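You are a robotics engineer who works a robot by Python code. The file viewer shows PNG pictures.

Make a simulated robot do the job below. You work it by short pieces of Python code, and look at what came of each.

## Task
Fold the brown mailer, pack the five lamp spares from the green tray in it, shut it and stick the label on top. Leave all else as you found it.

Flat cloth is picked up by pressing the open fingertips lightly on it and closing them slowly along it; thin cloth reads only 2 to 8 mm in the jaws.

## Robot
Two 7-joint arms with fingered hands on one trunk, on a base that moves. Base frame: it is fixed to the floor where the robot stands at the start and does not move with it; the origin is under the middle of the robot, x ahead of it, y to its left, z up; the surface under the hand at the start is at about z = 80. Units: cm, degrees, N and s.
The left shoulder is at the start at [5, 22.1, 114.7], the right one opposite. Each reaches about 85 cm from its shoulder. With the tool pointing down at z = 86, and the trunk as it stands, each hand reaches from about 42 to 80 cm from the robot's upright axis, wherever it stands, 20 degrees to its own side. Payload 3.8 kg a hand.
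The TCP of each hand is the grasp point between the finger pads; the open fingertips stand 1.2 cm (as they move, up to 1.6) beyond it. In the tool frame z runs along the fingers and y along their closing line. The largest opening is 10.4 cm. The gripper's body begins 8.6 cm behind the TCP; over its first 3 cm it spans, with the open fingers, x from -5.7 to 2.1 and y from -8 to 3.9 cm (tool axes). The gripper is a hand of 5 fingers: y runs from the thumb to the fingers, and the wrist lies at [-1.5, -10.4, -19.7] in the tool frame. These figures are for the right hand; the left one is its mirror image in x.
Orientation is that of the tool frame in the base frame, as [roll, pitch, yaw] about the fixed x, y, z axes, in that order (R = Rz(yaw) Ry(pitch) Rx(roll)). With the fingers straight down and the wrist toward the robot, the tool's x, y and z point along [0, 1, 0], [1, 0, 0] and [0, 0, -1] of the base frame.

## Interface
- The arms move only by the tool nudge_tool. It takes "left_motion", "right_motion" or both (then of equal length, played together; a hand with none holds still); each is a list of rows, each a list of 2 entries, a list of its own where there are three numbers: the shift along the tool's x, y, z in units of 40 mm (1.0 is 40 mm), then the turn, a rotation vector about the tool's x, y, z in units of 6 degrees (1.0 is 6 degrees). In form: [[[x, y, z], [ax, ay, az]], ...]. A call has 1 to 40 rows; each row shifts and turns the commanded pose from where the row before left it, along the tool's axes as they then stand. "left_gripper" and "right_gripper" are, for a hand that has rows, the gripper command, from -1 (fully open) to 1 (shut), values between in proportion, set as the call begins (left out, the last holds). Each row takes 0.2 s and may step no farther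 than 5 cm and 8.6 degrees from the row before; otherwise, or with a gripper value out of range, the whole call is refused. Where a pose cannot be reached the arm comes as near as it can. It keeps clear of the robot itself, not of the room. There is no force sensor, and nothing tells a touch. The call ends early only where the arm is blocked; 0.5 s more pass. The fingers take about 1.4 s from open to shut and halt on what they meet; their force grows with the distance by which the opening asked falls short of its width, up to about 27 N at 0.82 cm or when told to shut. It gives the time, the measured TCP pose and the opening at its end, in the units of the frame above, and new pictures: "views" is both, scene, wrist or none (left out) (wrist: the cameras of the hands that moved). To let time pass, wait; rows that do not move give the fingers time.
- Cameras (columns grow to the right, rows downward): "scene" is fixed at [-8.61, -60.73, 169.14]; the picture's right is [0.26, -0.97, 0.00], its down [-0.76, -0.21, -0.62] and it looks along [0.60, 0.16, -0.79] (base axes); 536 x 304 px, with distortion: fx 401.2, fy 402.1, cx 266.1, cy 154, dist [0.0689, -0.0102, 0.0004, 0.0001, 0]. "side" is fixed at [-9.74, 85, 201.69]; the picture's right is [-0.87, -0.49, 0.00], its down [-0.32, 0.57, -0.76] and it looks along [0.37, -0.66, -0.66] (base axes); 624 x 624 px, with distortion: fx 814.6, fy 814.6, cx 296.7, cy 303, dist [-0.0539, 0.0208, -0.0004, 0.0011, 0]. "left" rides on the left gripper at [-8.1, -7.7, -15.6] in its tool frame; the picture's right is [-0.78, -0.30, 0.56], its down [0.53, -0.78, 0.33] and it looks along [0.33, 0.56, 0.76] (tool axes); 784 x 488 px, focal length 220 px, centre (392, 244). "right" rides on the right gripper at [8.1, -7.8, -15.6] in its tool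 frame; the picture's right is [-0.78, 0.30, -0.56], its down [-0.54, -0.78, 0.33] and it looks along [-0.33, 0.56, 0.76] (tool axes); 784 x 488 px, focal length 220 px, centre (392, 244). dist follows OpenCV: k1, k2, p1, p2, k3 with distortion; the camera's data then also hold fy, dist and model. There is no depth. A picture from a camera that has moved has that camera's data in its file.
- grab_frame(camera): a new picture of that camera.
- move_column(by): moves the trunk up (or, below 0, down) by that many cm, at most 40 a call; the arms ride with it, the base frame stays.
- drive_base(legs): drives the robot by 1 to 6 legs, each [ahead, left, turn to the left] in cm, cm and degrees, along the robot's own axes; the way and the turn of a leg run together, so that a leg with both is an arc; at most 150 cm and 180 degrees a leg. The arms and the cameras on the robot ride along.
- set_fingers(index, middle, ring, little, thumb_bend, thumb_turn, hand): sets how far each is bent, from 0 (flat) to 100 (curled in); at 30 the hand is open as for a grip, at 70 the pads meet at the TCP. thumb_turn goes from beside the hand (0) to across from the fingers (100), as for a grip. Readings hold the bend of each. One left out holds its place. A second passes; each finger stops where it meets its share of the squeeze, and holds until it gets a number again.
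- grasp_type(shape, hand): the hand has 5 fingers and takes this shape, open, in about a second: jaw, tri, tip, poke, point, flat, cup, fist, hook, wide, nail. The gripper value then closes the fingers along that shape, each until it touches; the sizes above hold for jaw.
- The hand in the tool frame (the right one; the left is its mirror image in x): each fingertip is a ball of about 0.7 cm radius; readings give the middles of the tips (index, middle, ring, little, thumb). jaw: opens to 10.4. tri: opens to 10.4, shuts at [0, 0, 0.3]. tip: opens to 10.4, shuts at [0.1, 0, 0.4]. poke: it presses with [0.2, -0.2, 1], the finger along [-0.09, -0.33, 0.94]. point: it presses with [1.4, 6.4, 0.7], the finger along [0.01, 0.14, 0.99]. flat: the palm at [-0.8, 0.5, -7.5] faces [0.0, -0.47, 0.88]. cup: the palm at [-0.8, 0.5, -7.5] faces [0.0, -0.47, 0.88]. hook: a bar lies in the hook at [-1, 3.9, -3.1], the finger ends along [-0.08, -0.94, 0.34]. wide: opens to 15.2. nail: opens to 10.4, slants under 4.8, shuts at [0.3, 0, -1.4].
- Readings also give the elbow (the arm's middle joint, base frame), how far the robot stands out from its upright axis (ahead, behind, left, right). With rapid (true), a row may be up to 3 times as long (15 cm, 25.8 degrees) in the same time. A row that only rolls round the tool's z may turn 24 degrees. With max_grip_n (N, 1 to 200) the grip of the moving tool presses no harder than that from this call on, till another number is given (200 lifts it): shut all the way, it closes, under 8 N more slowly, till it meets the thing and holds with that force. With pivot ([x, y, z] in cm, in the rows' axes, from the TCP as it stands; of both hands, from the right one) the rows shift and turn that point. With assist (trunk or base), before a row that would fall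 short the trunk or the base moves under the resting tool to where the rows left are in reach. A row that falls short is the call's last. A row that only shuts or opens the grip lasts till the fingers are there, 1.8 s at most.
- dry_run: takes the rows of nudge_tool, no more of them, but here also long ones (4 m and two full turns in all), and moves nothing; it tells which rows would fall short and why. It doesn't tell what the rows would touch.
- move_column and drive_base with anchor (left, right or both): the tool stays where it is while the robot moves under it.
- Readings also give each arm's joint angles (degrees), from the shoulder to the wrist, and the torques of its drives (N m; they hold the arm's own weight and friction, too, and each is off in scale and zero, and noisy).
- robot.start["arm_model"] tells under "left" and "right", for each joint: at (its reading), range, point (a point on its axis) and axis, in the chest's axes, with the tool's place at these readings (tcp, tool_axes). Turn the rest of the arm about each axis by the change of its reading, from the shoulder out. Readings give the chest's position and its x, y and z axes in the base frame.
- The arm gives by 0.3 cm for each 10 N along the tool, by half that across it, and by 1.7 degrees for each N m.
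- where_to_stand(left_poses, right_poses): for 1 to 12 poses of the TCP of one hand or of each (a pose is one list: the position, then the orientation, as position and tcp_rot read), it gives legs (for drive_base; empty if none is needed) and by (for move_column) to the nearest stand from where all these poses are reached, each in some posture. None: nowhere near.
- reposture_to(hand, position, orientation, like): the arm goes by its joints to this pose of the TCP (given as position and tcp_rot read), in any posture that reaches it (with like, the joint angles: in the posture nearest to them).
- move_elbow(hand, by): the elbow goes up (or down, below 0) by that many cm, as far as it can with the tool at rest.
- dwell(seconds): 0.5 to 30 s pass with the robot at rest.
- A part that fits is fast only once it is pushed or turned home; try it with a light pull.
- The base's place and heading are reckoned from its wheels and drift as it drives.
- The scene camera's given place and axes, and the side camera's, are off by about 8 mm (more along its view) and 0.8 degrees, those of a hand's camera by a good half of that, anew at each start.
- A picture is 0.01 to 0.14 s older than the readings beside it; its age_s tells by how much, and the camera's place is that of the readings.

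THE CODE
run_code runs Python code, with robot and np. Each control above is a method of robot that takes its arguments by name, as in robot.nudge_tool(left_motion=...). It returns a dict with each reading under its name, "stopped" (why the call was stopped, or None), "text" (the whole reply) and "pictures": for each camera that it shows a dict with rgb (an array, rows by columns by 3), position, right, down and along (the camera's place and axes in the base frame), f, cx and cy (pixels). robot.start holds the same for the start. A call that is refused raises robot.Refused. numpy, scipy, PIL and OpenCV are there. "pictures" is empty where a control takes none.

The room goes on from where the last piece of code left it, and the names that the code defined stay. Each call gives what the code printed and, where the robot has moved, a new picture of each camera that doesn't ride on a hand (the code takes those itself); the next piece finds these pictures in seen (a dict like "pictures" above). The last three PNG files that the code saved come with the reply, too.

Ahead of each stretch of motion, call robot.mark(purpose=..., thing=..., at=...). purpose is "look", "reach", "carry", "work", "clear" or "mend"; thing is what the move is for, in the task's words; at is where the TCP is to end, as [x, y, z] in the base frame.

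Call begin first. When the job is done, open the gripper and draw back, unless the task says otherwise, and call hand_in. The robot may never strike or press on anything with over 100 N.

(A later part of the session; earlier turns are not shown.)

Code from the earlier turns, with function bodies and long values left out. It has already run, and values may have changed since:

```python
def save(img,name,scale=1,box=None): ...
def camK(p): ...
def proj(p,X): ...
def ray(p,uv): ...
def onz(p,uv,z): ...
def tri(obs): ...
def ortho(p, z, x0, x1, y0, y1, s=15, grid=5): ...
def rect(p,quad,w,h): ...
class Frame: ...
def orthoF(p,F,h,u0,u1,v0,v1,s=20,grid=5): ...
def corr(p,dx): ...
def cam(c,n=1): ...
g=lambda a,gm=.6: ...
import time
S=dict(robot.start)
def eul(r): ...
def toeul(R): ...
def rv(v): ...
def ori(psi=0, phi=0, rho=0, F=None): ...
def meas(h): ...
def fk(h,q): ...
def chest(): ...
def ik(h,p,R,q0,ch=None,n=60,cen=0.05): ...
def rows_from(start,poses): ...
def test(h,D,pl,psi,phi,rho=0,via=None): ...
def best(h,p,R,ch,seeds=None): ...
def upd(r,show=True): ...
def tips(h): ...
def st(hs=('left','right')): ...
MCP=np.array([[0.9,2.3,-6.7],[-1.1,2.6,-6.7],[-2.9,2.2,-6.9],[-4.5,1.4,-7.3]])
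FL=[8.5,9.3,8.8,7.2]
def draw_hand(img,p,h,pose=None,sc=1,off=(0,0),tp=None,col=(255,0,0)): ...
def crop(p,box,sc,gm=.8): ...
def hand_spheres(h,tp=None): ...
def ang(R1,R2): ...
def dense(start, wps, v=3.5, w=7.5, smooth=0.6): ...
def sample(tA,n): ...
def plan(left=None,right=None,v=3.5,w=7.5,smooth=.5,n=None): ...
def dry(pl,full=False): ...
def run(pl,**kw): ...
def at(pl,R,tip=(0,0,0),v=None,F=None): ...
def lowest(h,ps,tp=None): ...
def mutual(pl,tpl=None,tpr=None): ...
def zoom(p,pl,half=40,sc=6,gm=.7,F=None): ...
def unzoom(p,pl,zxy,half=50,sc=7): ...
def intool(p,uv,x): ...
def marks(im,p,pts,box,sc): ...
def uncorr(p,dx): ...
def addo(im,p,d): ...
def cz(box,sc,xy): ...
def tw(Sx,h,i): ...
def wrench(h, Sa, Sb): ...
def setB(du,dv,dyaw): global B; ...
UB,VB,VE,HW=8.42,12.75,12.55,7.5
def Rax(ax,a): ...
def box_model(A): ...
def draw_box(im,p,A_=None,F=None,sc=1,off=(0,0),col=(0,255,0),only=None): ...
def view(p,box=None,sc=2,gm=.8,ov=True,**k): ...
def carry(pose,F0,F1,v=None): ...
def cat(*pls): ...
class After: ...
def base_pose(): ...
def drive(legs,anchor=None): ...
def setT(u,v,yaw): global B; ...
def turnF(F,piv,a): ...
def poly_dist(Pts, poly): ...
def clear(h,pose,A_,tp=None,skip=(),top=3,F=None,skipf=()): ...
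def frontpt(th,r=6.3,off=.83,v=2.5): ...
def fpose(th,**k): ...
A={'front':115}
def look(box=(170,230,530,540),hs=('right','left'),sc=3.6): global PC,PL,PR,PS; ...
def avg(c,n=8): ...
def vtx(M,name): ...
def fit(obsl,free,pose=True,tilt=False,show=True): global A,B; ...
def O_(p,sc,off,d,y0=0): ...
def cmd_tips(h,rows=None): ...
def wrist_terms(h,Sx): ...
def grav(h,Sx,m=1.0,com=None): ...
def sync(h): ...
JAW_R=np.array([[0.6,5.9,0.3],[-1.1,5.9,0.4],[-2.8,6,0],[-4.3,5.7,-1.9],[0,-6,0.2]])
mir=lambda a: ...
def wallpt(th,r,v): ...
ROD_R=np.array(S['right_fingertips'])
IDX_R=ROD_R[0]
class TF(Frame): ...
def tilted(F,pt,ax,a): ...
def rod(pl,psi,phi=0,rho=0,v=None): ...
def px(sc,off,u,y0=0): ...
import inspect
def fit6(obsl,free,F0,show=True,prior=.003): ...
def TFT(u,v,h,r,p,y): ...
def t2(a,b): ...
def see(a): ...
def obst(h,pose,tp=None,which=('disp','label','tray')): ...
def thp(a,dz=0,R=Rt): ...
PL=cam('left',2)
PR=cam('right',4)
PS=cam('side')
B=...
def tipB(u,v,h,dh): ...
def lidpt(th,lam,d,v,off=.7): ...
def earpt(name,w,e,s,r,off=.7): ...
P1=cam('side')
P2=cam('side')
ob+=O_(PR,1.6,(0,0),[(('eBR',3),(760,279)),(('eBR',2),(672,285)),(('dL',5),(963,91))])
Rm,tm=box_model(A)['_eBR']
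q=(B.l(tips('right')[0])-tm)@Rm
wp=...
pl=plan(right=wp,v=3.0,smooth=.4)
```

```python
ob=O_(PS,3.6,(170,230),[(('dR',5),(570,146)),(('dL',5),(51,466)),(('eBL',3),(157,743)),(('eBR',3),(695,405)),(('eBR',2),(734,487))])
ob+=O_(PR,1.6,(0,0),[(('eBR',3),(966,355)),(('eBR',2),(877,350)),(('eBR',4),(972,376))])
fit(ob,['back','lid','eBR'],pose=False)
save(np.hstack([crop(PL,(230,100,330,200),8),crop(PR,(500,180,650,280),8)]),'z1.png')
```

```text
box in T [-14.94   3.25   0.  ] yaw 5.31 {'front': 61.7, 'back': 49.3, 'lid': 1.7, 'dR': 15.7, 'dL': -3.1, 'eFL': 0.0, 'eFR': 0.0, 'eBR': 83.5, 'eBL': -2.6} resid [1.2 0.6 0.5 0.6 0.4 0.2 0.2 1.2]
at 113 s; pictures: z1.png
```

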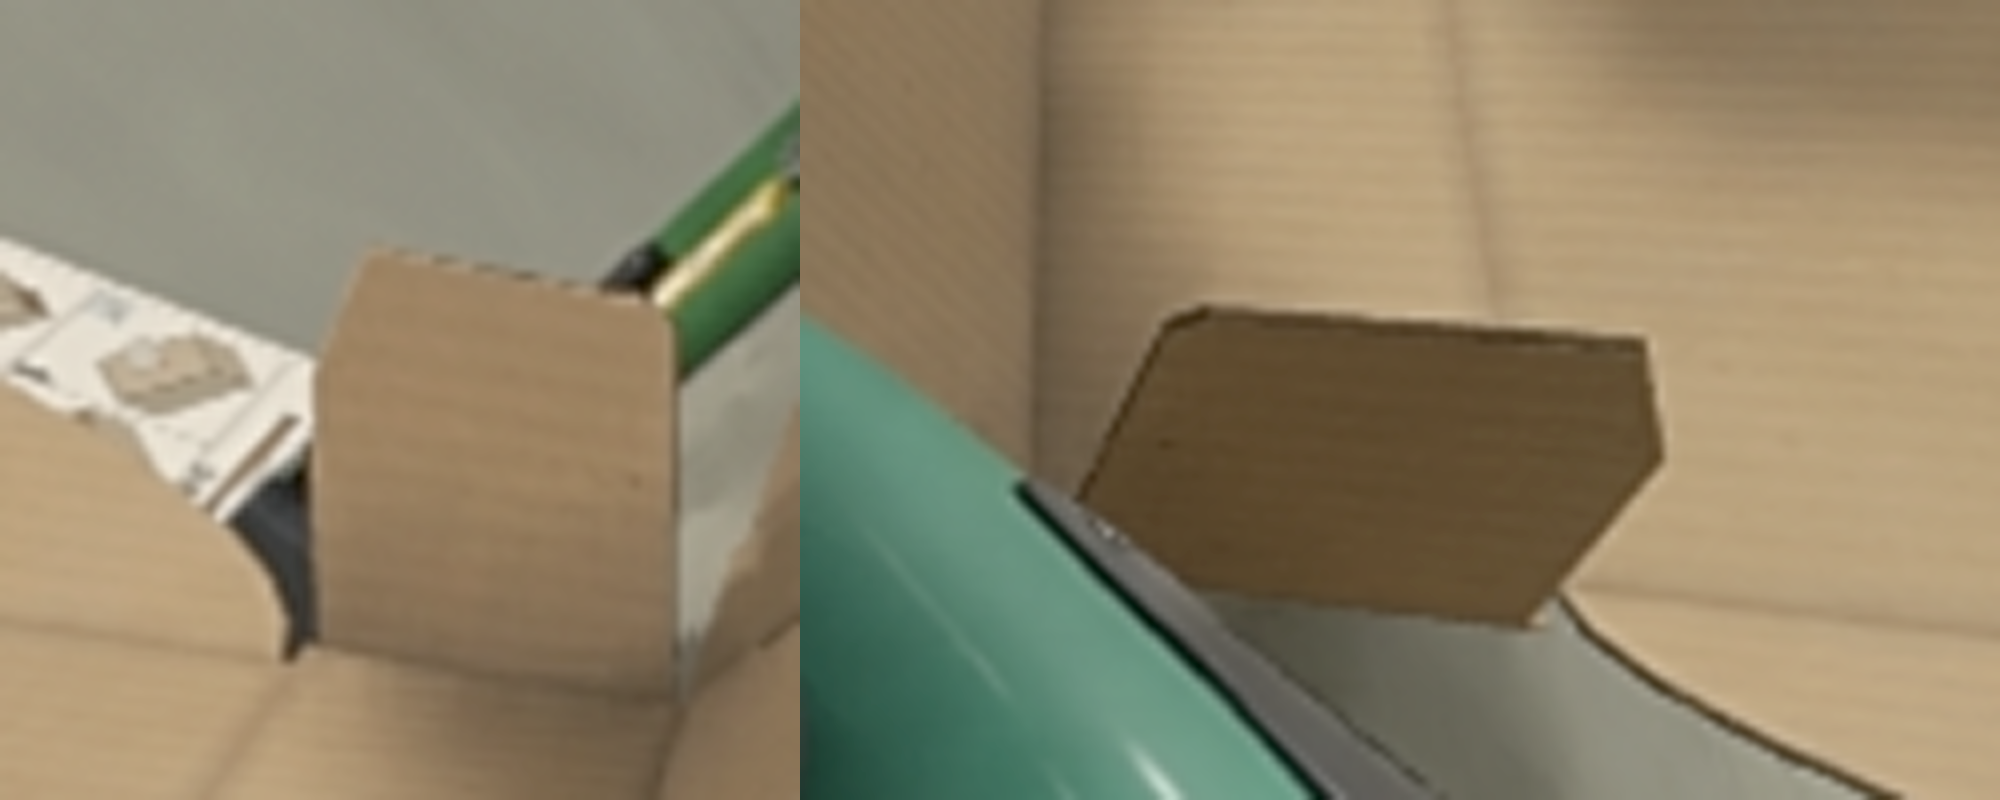

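```python
KE=[(5,63,90,-4,5.9,3.0),(28,68,90,-4,6.0,2.8),(52,70,91,-5,6.1,2.6),(76,69,92,-5,6.2,2.3),(100,66,94,-6,6.3,2.1),(122,63,96,-7,6.3,1.9),(144,60,98,-8,6.3,1.8),(162,58,100,-9,6.3,1.8)]
wp=[rod(earpt('eFR',w,e,s,r,.6),psi,phi,2) for e,w,psi,phi,s,r in KE]
for k,p in zip(KE,wp): print(k,earpt('eFR',k[1],k[0],k[4],k[5]).round(1),clear('right',p,dict(A,front=k[1],eFR=k[0]),ROD_R,top=4),lowest('right',[p],ROD_R))
pl=plan(right=wp,v=1.8);print(mutual(pl,None,ROD_R));dry(pl)
```

```text
(5, 63, 90, -4, 5.9, 3.0) [-10.  -18.5   2.6] [(-0.7, 'eFR', 'index'), (2.1, 'sR', 'index'), (2.3, 'iR', 'middle'), (2.7, 'iR', 'ring')] [(2.0, 'index')]
(28, 68, 90, -4, 6.0, 2.8) [ -7.5 -18.2   3.5] [(0.1, 'eFR', 'index'), (2.6, 'sR', 'index'), (3.1, 'iR', 'middle'), (3.6, 'iR', 'ring')] [(2.8, 'index')]
(52, 70, 91, -5, 6.1, 2.6) [ -5.3 -16.9   4. ] [(0.1, 'eFR', 'index'), (3.1, 'sR', 'index'), (3.7, 'iR', 'middle'), (4.2, 'iR', 'ring')] [(3.3, 'index')]
(76, 69, 92, -5, 6.2, 2.3) [ -3.8 -14.8   4.3] [(0.1, 'eFR', 'index'), (3.4, 'sR', 'index'), (3.9, 'base', 'index'), (4.0, 'iR', 'middle')] [(3.6, 'index')]
(100, 66, 94, -6, 6.3, 2.1) [ -3.5 -12.2   4.6] [(0.1, 'eFR', 'index'), (3.7, 'base', 'index'), (3.7, 'sR', 'index'), (4.4, 'sR', 'middle')] [(3.9, 'index')]
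(122, 63, 96, -7, 6.3, 1.9) [-4.1 -9.9  4.4] [(0.1, 'eFR', 'index'), (3.4, 'eBR', 'little'), (3.5, 'base', 'index'), (3.5, 'eBR', 'ring')] [(3.7, 'index')]
(144, 60, 98, -8, 6.3, 1.8) [-5.6 -7.9  3.8] [(0.1, 'eFR', 'index'), (1.9, 'eBR', 'little'), (2.9, 'base', 'index'), (2.9, 'eBR', 'ring')] [(3.1, 'index')]
(162, 58, 100, -9, 6.3, 1.8) [-7.1 -6.8  3.1] [(0.1, 'eFR', 'index'), (1.8, 'front', 'index'), (2.1, 'base', 'index'), (2.2, 'eBR', 'little')] [(2.3, 'index')]
(9.3, 12, 'index', 'index')
13 rows: every row is in reach
at 113 s; pictures: scene, side
```

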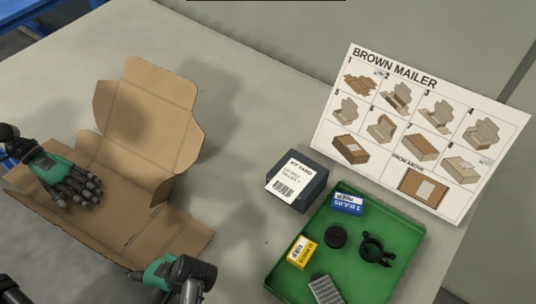

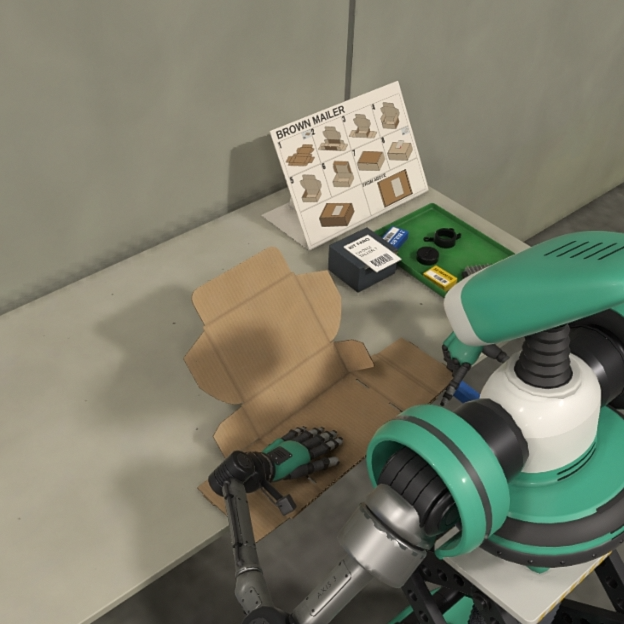

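```python
KE=[(5,63,90,-4,5.9,3.0),(28,68,90,-4,6.0,2.8),(52,70,90,-5,6.1,2.6),(76,69,91,-5,6.2,2.3),(100,66,92,-6,6.3,2.1),(122,63,94,-7,6.3,1.9),(144,60,96,-8,6.3,1.8),(162,58,98,-9,6.3,1.8)]
pl=plan(right=[rod(earpt('eFR',w,e,s,r,.6),psi,phi,2) for e,w,psi,phi,s,r in KE],v=1.8)
robot.mark(purpose='work',thing="mailer's right front ear: fold it in",at=pl['right'][-1][0].tolist())
run(pl);st(('right',));A.update(front=58,eFR=162);time.sleep(1);look()
```

```text
TEXT: right joints allow a turn about the tool's z of: [130.0, -150.0]
right tcp [ -4.54 -16.39   1.89] err [ 0.19  0.03 -0.1 ] rot err [-0.08 -0.09 -0.36] gap 14.82 bend [0.0, 95.0, 95.0, 96.0, 34.0, 1.0]
   tips [[-7.42, -6.38, 3.24], [-3.35, -16.62, 6.86], [-1.83, -16.64, 7.49], [-0.19, -16.49, 7.86], [-14.77, -18.99, 10.45]]
   q [59.2, 55.6, -66.6, 115.3, 89.5, -73.1, -50.5] elbow [-3.76, -46.48, 104.03]
at 117 s; pictures: scene, side, hc.png, side.png
```

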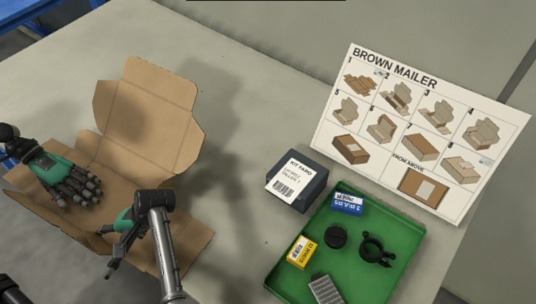

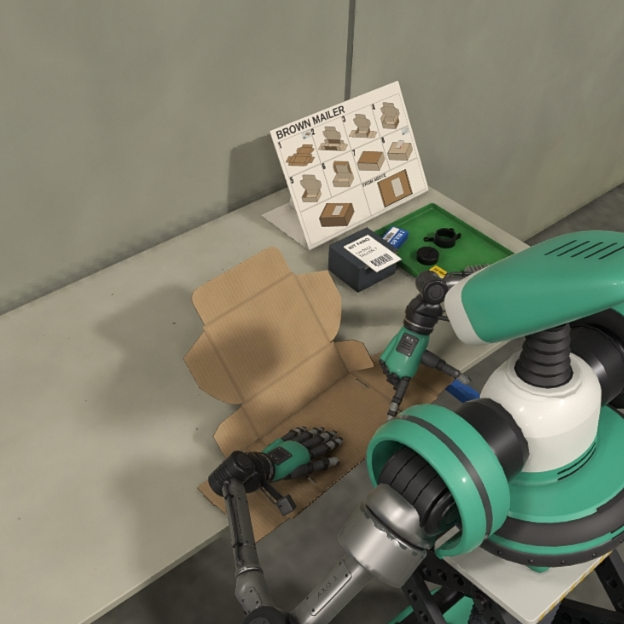

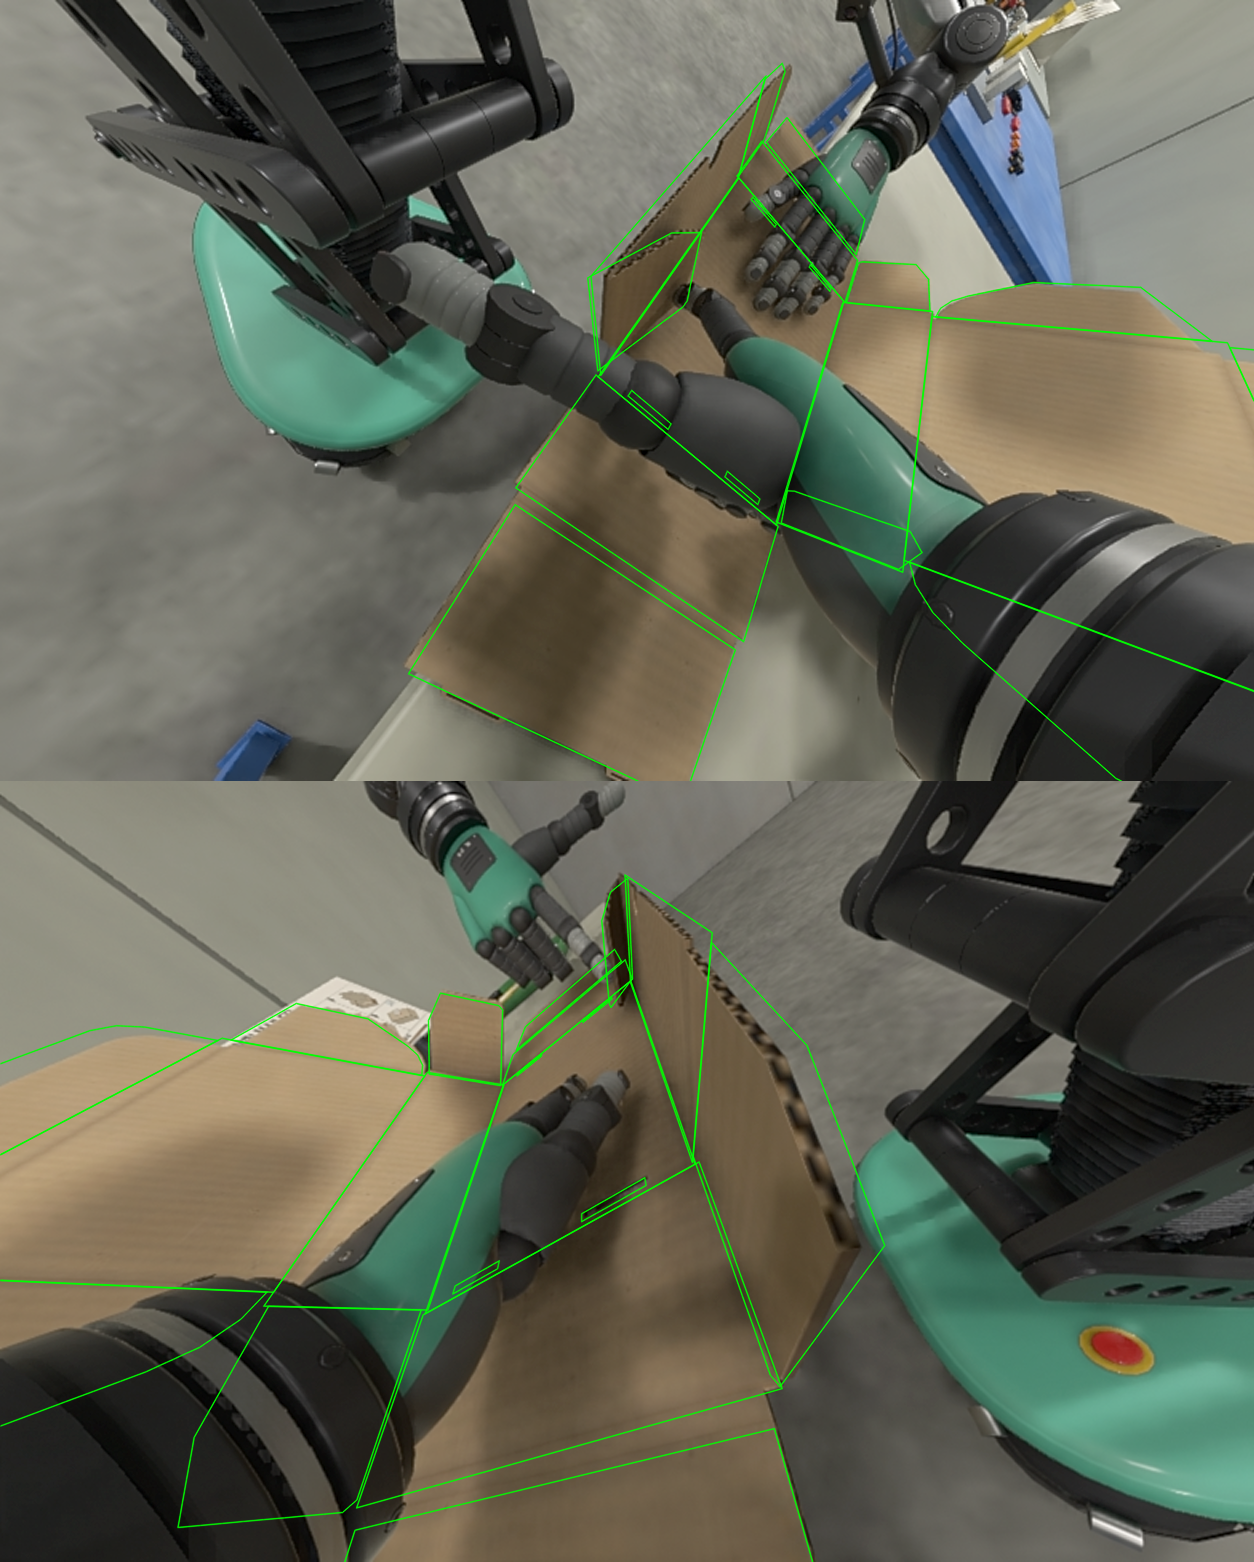

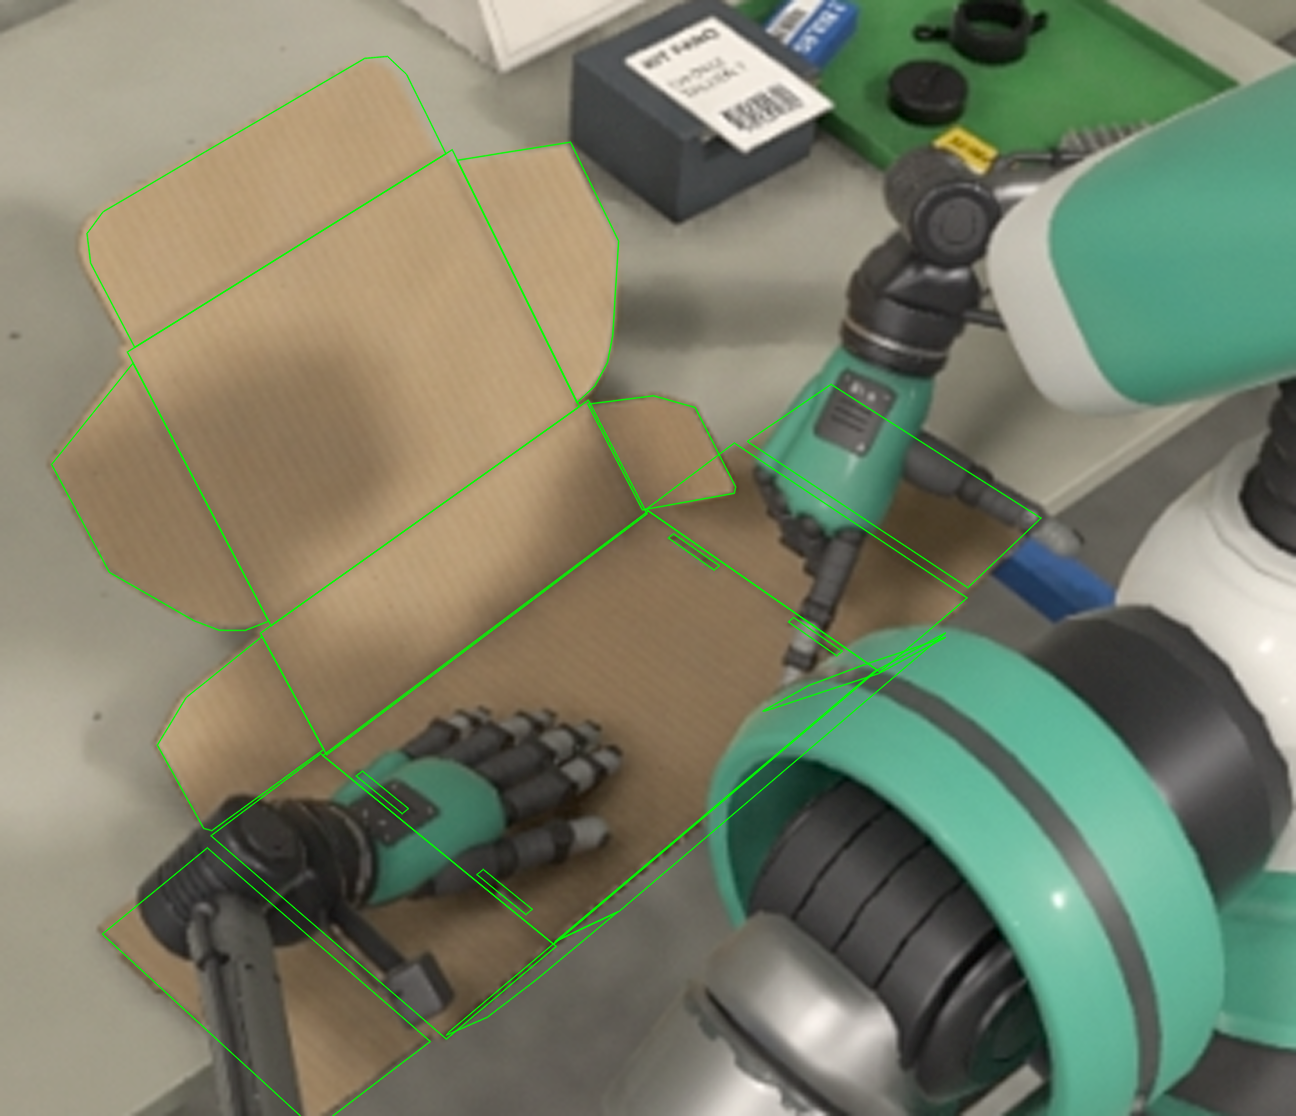

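```python
PP=np.array([-.8,.5,-7.5]);PN=np.array([0,-.47,.883])
def palm_h(pose,u,v,hand='right'):
    p=B.l(pose[0]+pose[1]@(PP*([1,1,1] if hand=='right' else [-1,1,1])));n=B.R.T@pose[1]@PN
    h=p[2]-(n[0]*(u-p[0])+n[1]*(v-p[1]))/n[2]
    q=(B.w([u,v,h])-pose[0])@pose[1];return round(float(h),2),round(float(q[0]),1),round(float((q-PP)@[0,.883,.47]),1)
ARCH=JAW_R.copy();ARCH[4]=[10.6,-4.8,-9.2]
A.update(front=61,eFR=86)
def H(phi,rho=0,dz=0,u=-.7,v=-3.6,psi=90): return at((u,v,.82+dz),ori(psi,phi,rho),JAW_R[1])
for phi,rho,dz in[(0,0,-.35),(-2,0,-.35),(7,14,-.3),(13,0,-.45)]:
    p=H(phi,rho,dz);print(phi,rho,'front',palm_h(p,-3.1,-12.9),'back',palm_h(p,3.1,-12.9),B.l(ARCH@p[1].T+p[0]).round(1).tolist())
p0=H(-1,0,-.35)
for w in(49,60,70,80,90): print(w,clear('right',p0,dict(A,back=w),ARCH,skip=('base',),top=3))
p1=plan(right=[rod((-4.2,-7.6,6.3),95,-6,2),rod((-1.8,-5.5,10.5),91,-2,1)],v=2.4)
print([clear('right',p,A,ROD_R,top=1)[0] for p in p1['right']]);print(mutual(p1,None,ROD_R))
with After(p1):
    p2=plan(right=[H(-1,0,1.2)+(2.4,),H(-1,0,-.35)+(.7,)],v=2.4);print(mutual(p2,None,ARCH));print([clear('right',p,A,ARCH,skip=('base',),top=1)[0] for p in p2['right']])
dry(cat(p1,p2))
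```

```text
0 0 front (10.45, 1.3, -4.4) back (10.45, -4.9, -4.4) [[-2.4, -3.6, 0.6], [-0.7, -3.6, 0.5], [1.0, -3.5, 0.9], [2.5, -3.8, 2.8], [-12.4, -14.3, 10.1]]
-2 0 front (10.97, 1.3, -4.8) back (10.97, -4.9, -4.8) [[-2.4, -3.6, 0.6], [-0.7, -3.6, 0.5], [1.0, -3.5, 0.9], [2.5, -3.7, 2.8], [-12.4, -14.0, 10.4]]
7 14 front (9.68, 3.7, -3.1) back (8.22, -2.7, -3.3) [[-2.3, -3.7, 1.0], [-0.7, -3.6, 0.5], [1.0, -3.5, 0.5], [3.0, -4.0, 1.9], [-9.7, -15.7, 11.3]]
13 0 front (7.46, 1.3, -2.3) back (7.46, -4.9, -2.3) [[-2.4, -3.6, 0.5], [-0.7, -3.6, 0.4], [1.0, -3.6, 0.8], [2.5, -4.3, 2.6], [-12.4, -16.2, 7.3]]
49 [(-0.3, 'eFR', 'thumb'), (1.8, 'eFR', 'palm'), (2.9, 'eBR', 'palm')]
60 [(-0.3, 'eFR', 'thumb'), (1.8, 'eFR', 'palm'), (2.1, 'eBR', 'palm')]
70 [(-0.3, 'eFR', 'thumb'), (1.8, 'eFR', 'palm'), (1.9, 'eBR', 'palm')]
80 [(-0.3, 'eFR', 'thumb'), (1.8, 'eFR', 'palm'), (2.4, 'eBR', 'palm')]
90 [(-0.3, 'eFR', 'thumb'), (1.6, 'dR', 'wrist'), (1.8, 'eFR', 'palm')]
[(-1.1, 'eFR', 'middle'), (-0.7, 'eFR', 'index'), (0.9, 'eFR', 'index'), (2.5, 'eBR', 'little'), (2.7, 'eBR', 'little'), (2.8, 'eBR', 'little')]
(9.3, 0, 'index', 'index')
(4.4, 6, 'middle', 'middle')
[(3.7, 'eFR', 'index'), (3.9, 'eBR', 'little'), (3.8, 'eBR', 'palm'), (2.2, 'eFR', 'thumb'), (1.0, 'eFR', 'thumb'), (0.3, 'eFR', 'thumb'), (-0.2, 'eFR', 'thumb'), (-0.3, 'eFR', 'thumb')]
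14 rows: every row is in reach
at 117 s; pictures: scene, side
```

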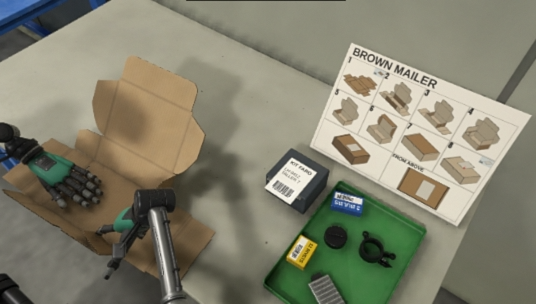

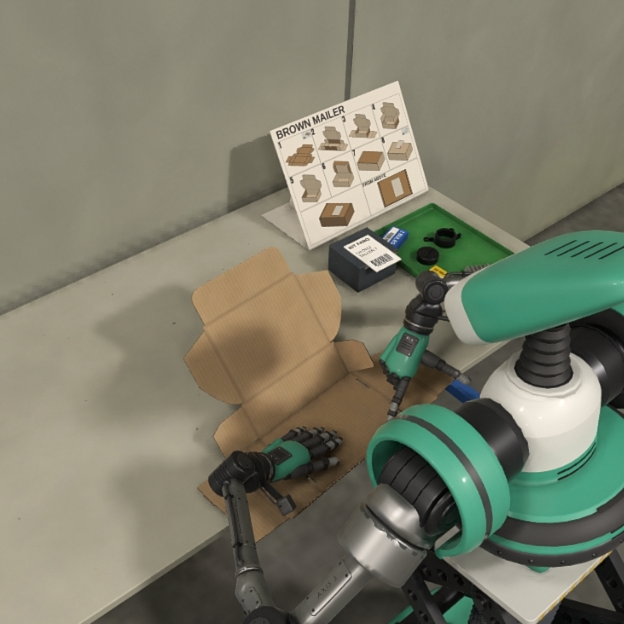

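```python
p1=plan(right=[rod((-4.4,-7.8,6.0),95,-6,2),rod((-2.0,-3.5,9.5),91,-4,0)],v=2.4)
print([clear('right',p,dict(A,eFR=120),ROD_R,top=1)[0] for p in p1['right']]);print(mutual(p1,None,ROD_R));p=p1['right'][-1];print(B.l(ARCH@p[1].T+p[0]).round(1),clear('right',p,A,ARCH))
if dry(p1):
    robot.mark(purpose='reach',thing="mailer's base and right ears, to hold them",at=H(-3,0,-.35,v=-5.2)[0].tolist())
    run(p1)
    upd(robot.set_fingers(hand='right',index=30,middle=30,ring=30,little=30,thumb_bend=18,thumb_turn=0));time.sleep(1)
    st(('right',));print(np.array(S['right_fingertips']));look()
```

```text
[(-0.7, 'eFR', 'index'), (-0.7, 'eFR', 'index'), (0.2, 'eFR', 'index'), (2.1, 'eBR', 'little'), (2.6, 'eBR', 'little'), (2.7, 'eBR', 'little')]
(9.4, 0, 'index', 'index')
[[ -1.4  -7.4   6.9]
 [  0.3  -7.4   6.8]
 [  2.   -7.2   7.2]
 [  3.5  -7.3   9.2]
 [-11.2 -17.6  17.2]] [(4.8, 'eBR', 'little'), (4.9, 'eFR', 'index'), (5.2, 'eBR', 'palm')]
6 rows: every row is in reach
TEXT: right joints allow a turn about the tool's z of: [180.0, -150.0]
right tcp [ -0.54 -13.22   7.63] err [ 0.13  0.02 -0.03] rot err [-0.3  -0.01  0.02] gap 15.57 bend [19.0, 77.0, 79.0, 82.0, 15.0, 4.0]
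   tips [[-1.37, -5.7, 7.61], [0.47, -12.61, 9.4], [2.07, -12.98, 9.96], [3.59, -13.34, 11.23], [-11.27, -16.47, 16.46]]
   q [65.3, 51.4, -63.5, 112.5, 93.6, -72.9, -43.1] elbow [-0.8, -45.85, 104.92]
[[ 0.7   7.52 -0.55]
 [-1.02  0.46 -1.81]
 [-2.61  0.02 -2.34]
 [-4.13 -0.46 -3.58]
 [10.79 -3.71 -8.58]]
at 120 s; pictures: scene, side, hc.png, side.png
```

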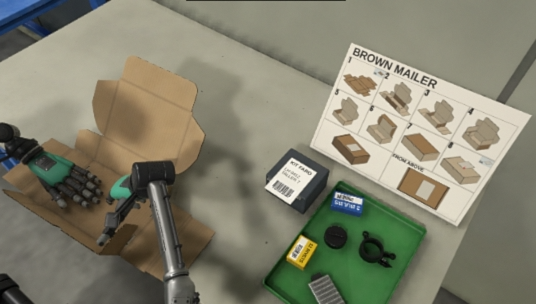

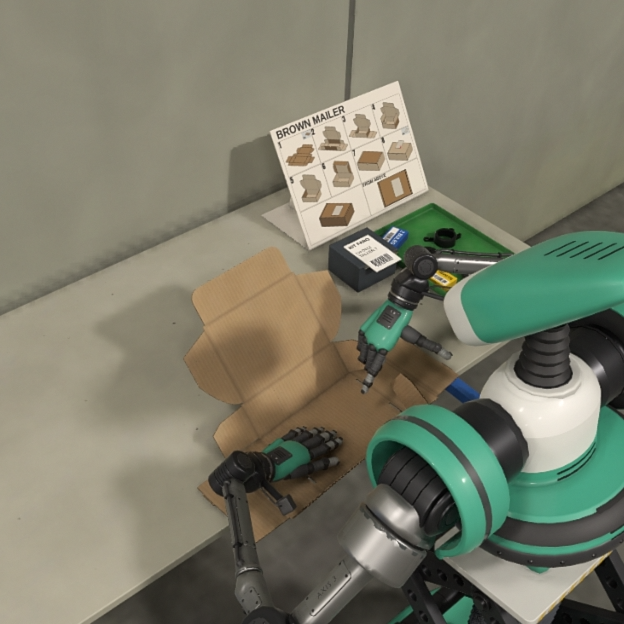

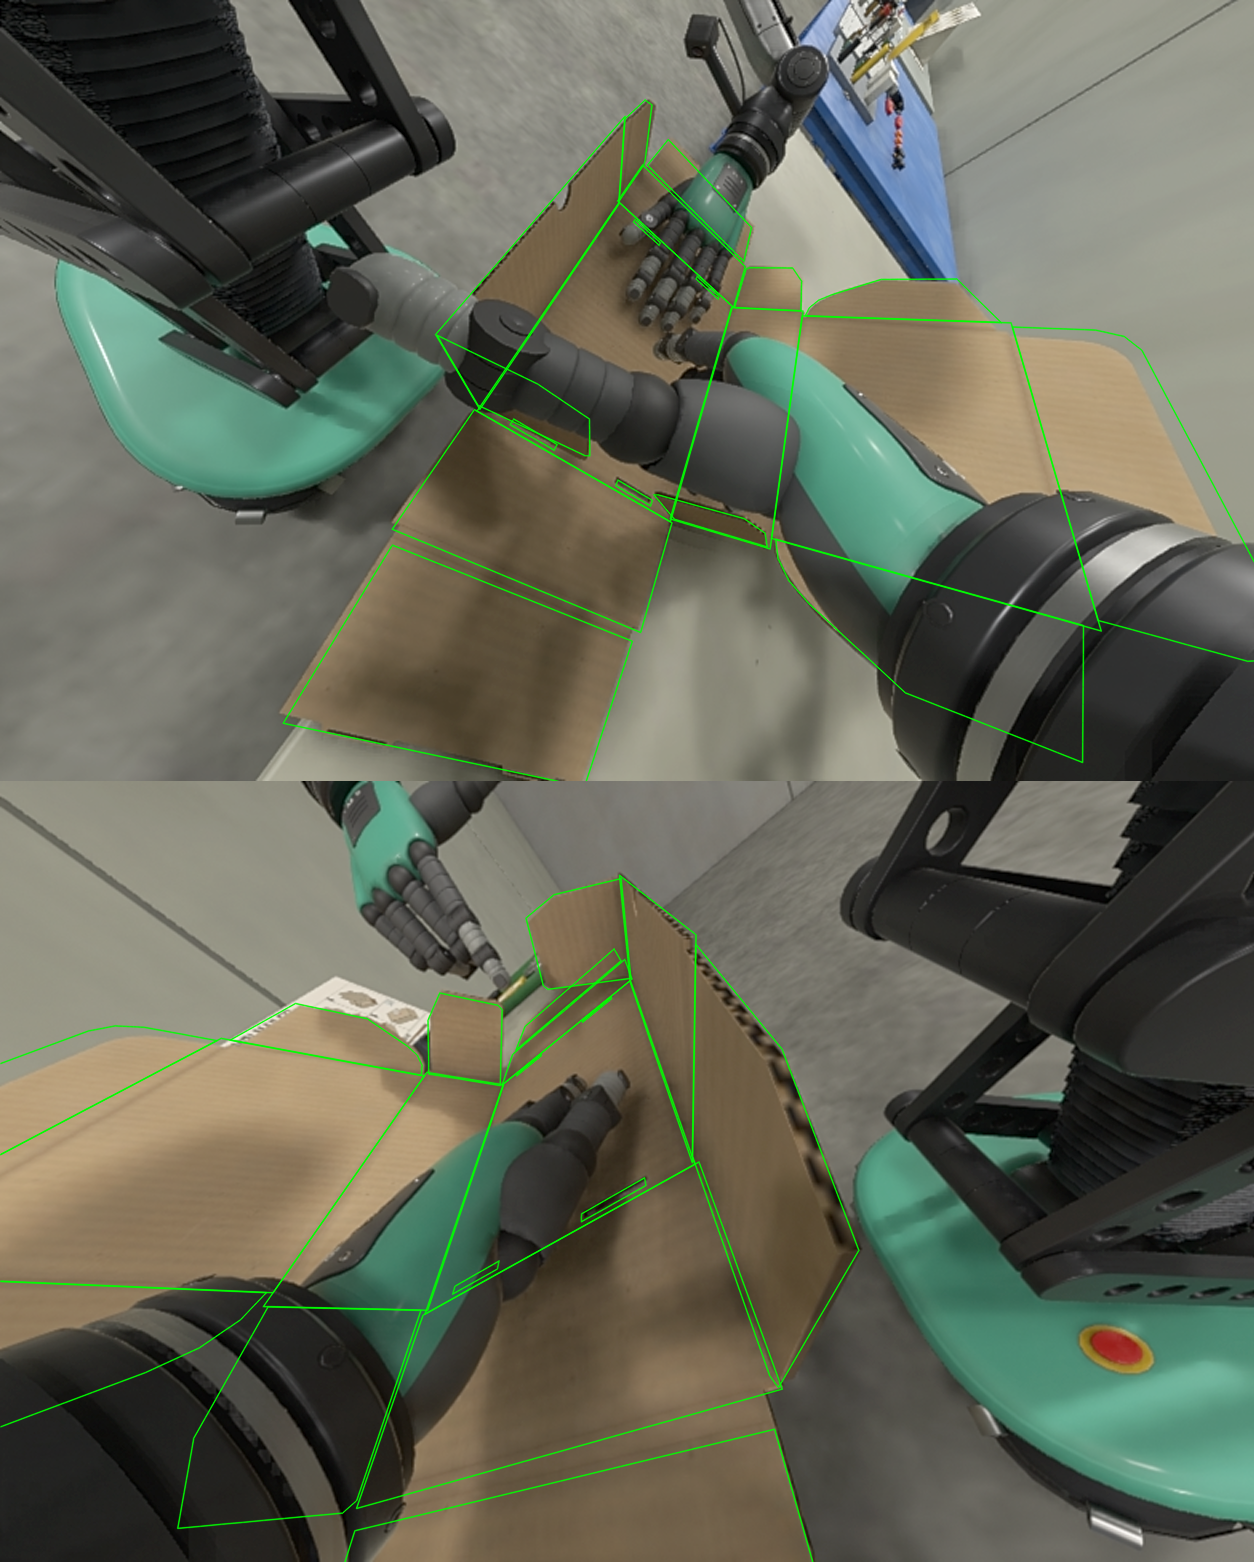

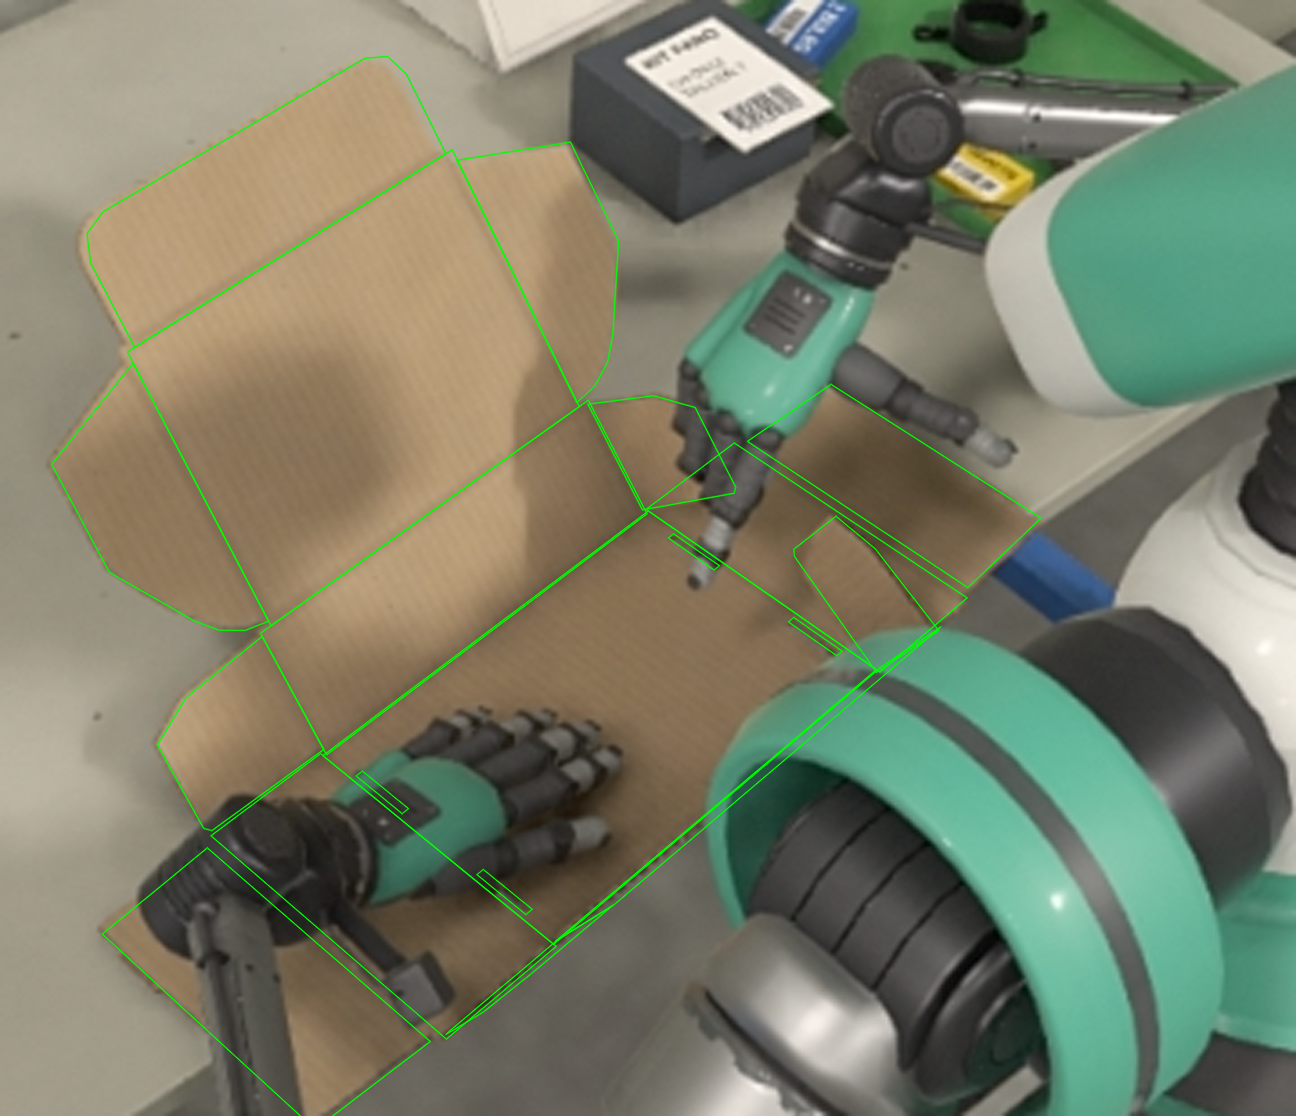

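```python
upd(robot.dwell(seconds=2));st(('right',));print(np.array(S['right_fingertips']))
PL=cam('left',3);PR=cam('right',3);PS=cam('side');PC=cam('scene')
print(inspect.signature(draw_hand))
save(np.hstack([crop(PL,(200,0,400,200),4.5),crop(PS,(340,280,460,400),7.5)]),'z1.png');save(crop(PR,(180,120,620,400),3),'z2.png')
```

```text
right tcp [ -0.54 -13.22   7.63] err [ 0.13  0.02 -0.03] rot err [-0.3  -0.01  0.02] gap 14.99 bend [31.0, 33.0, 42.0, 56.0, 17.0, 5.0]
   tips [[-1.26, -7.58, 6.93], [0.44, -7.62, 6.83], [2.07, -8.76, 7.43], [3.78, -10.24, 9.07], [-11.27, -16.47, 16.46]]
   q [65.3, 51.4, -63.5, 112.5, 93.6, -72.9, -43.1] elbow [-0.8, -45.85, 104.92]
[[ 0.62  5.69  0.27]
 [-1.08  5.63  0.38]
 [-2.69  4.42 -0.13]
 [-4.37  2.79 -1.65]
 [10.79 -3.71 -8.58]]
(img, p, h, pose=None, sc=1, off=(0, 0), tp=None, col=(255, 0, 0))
at 122 s; pictures: scene, side, z1.png, z2.png
```

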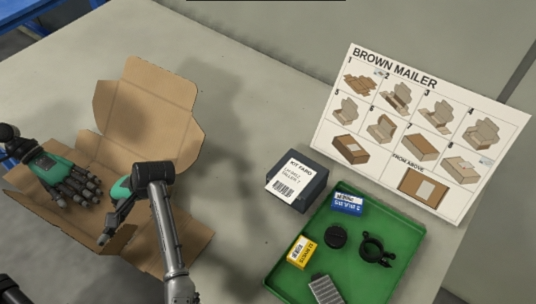

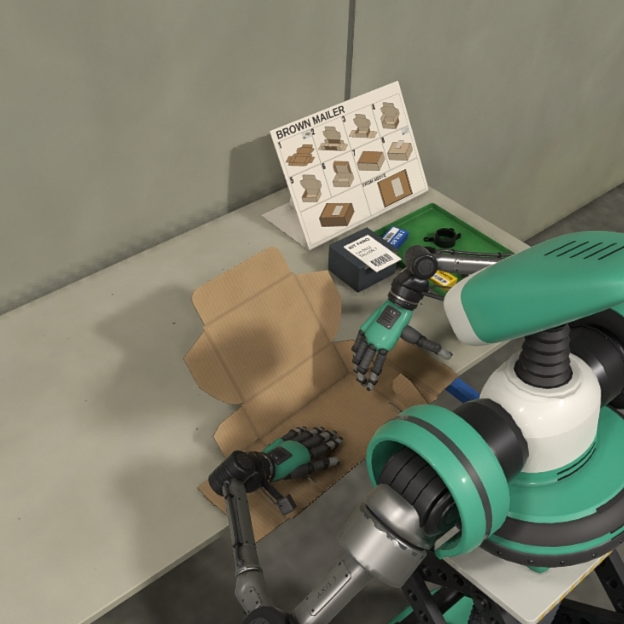

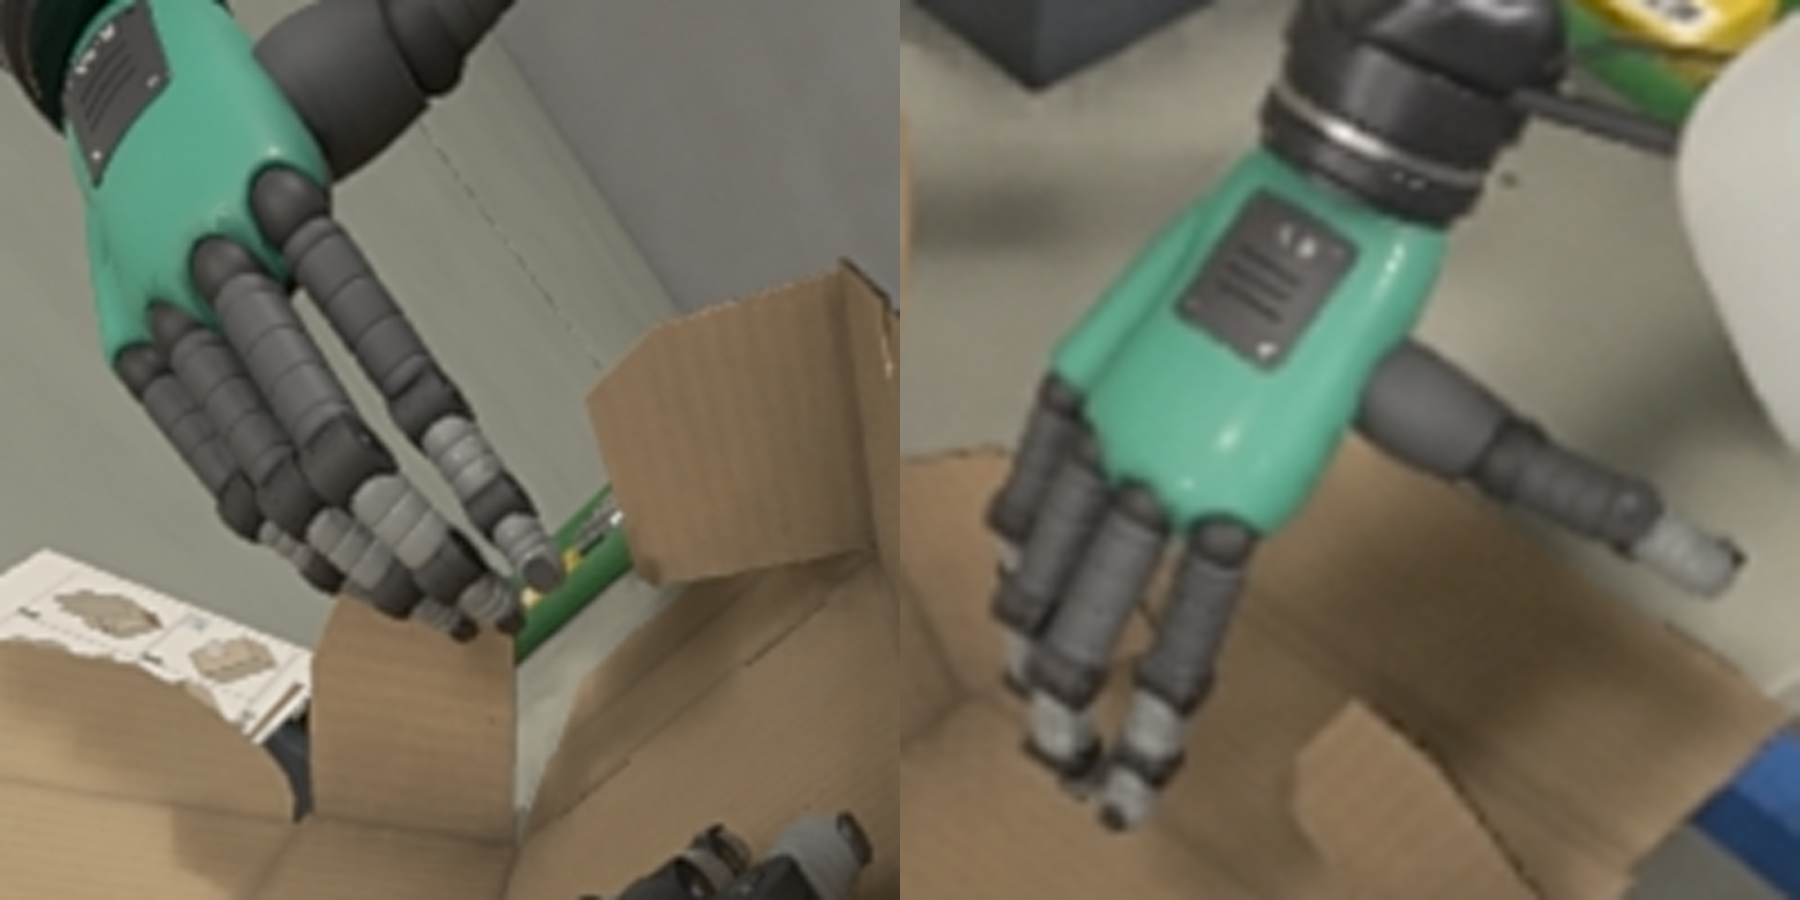

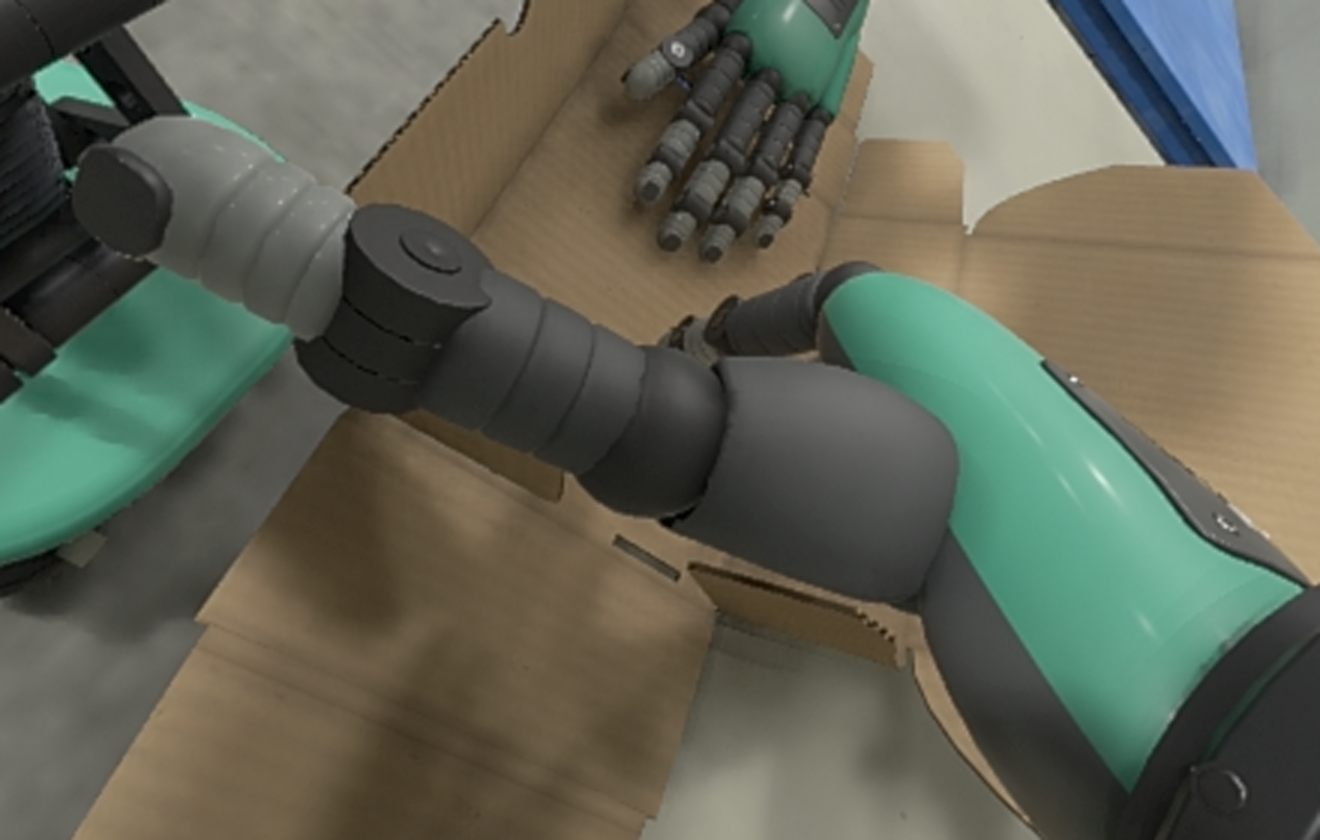

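```python
ARCH=np.array(S['right_fingertips']);print(MCP,FL)
def H(phi,rho=0,dz=0,u=-1.6,v=-5.9,psi=98): return at((u,v,.82+dz),ori(psi,phi,rho),ARCH[1])
for phi,rho,dz in[(-3,0,-.35),(-3,3,-.35),(4,13,-.3),(5,15,-.3),(10,0,-.45),(11,0,-.45)]:
    p=H(phi,rho,dz);print(phi,rho,'front',palm_h(p,-3.1,-13),'back',palm_h(p,3.1,-13.1),B.l(ARCH@p[1].T+p[0]).round(1).tolist())
p0=H(-3,2,-.35)
for w in(49,60,70,80,90): print(w,clear('right',p0,dict(A,back=w),ARCH,skip=('base',),top=3))
p2=plan(right=[H(-3,2,1.2)+(2.0,),H(-3,2,-.35)+(.6,)],v=2.4);print(mutual(p2,None,ARCH));print([clear('right',p,A,ARCH,skip=('base',),top=1)[0] for p in p2['right']]);dry(p2)
```

```text
[[ 0.9  2.3 -6.7]
 [-1.1  2.6 -6.7]
 [-2.9  2.2 -6.9]
 [-4.5  1.4 -7.3]] [8.5, 9.3, 8.8, 7.2]
-3 0 front (9.88, 1.4, -2.5) back (10.46, -4.7, -3.6) [[-3.3, -6.1, 0.6], [-1.6, -5.9, 0.5], [0.2, -6.8, 1.0], [2.0, -8.1, 2.6], [-12.1, -16.3, 9.9]]
-3 3 front (10.02, 1.9, -2.5) back (10.27, -4.2, -3.6) [[-3.3, -6.1, 0.7], [-1.6, -5.9, 0.5], [0.2, -6.8, 1.0], [2.1, -8.1, 2.5], [-11.6, -16.2, 10.5]]
4 13 front (9.3, 3.4, -1.2) back (8.38, -2.8, -2.4) [[-3.2, -6.1, 1.0], [-1.6, -5.9, 0.5], [0.2, -6.9, 0.6], [2.4, -8.3, 1.6], [-9.6, -17.2, 11.2]]
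5 15 front (9.28, 3.7, -1.0) back (8.13, -2.5, -2.2) [[-3.2, -6.1, 1.1], [-1.6, -5.9, 0.5], [0.2, -6.9, 0.5], [2.5, -8.3, 1.4], [-9.2, -17.4, 11.4]]
10 0 front (7.37, 1.4, -0.4) back (7.68, -4.7, -1.4) [[-3.3, -6.1, 0.5], [-1.6, -5.9, 0.4], [0.2, -6.9, 0.7], [2.1, -8.6, 1.9], [-11.9, -18.2, 7.6]]
11 0 front (7.21, 1.4, -0.3) back (7.51, -4.7, -1.3) [[-3.3, -6.1, 0.5], [-1.6, -5.9, 0.4], [0.2, -6.9, 0.6], [2.1, -8.6, 1.8], [-11.8, -18.3, 7.4]]
49 [(0.5, 'eFR', 'thumb'), (1.4, 'eFR', 'palm'), (2.2, 'eBR', 'palm')]
60 [(0.5, 'eFR', 'thumb'), (1.4, 'eFR', 'palm'), (1.4, 'eBR', 'palm')]
70 [(0.5, 'eFR', 'thumb'), (1.2, 'eBR', 'palm'), (1.4, 'eFR', 'palm')]
80 [(0.5, 'eFR', 'thumb'), (1.4, 'eFR', 'palm'), (1.8, 'eBR', 'palm')]
90 [(0.2, 'dR', 'wrist'), (0.5, 'eFR', 'thumb'), (0.7, 'dR', 'flange')]
(6.7, 6, 'middle', 'middle')
[(2.8, 'eBR', 'little'), (3.1, 'eBR', 'little'), (3.3, 'eFR', 'index'), (2.0, 'eFR', 'thumb'), (1.3, 'eFR', 'thumb'), (0.8, 'eFR', 'thumb'), (0.5, 'eFR', 'thumb'), (0.5, 'eFR', 'thumb')]
8 rows: every row is in reach
at 122 s; pictures: scene, side
```

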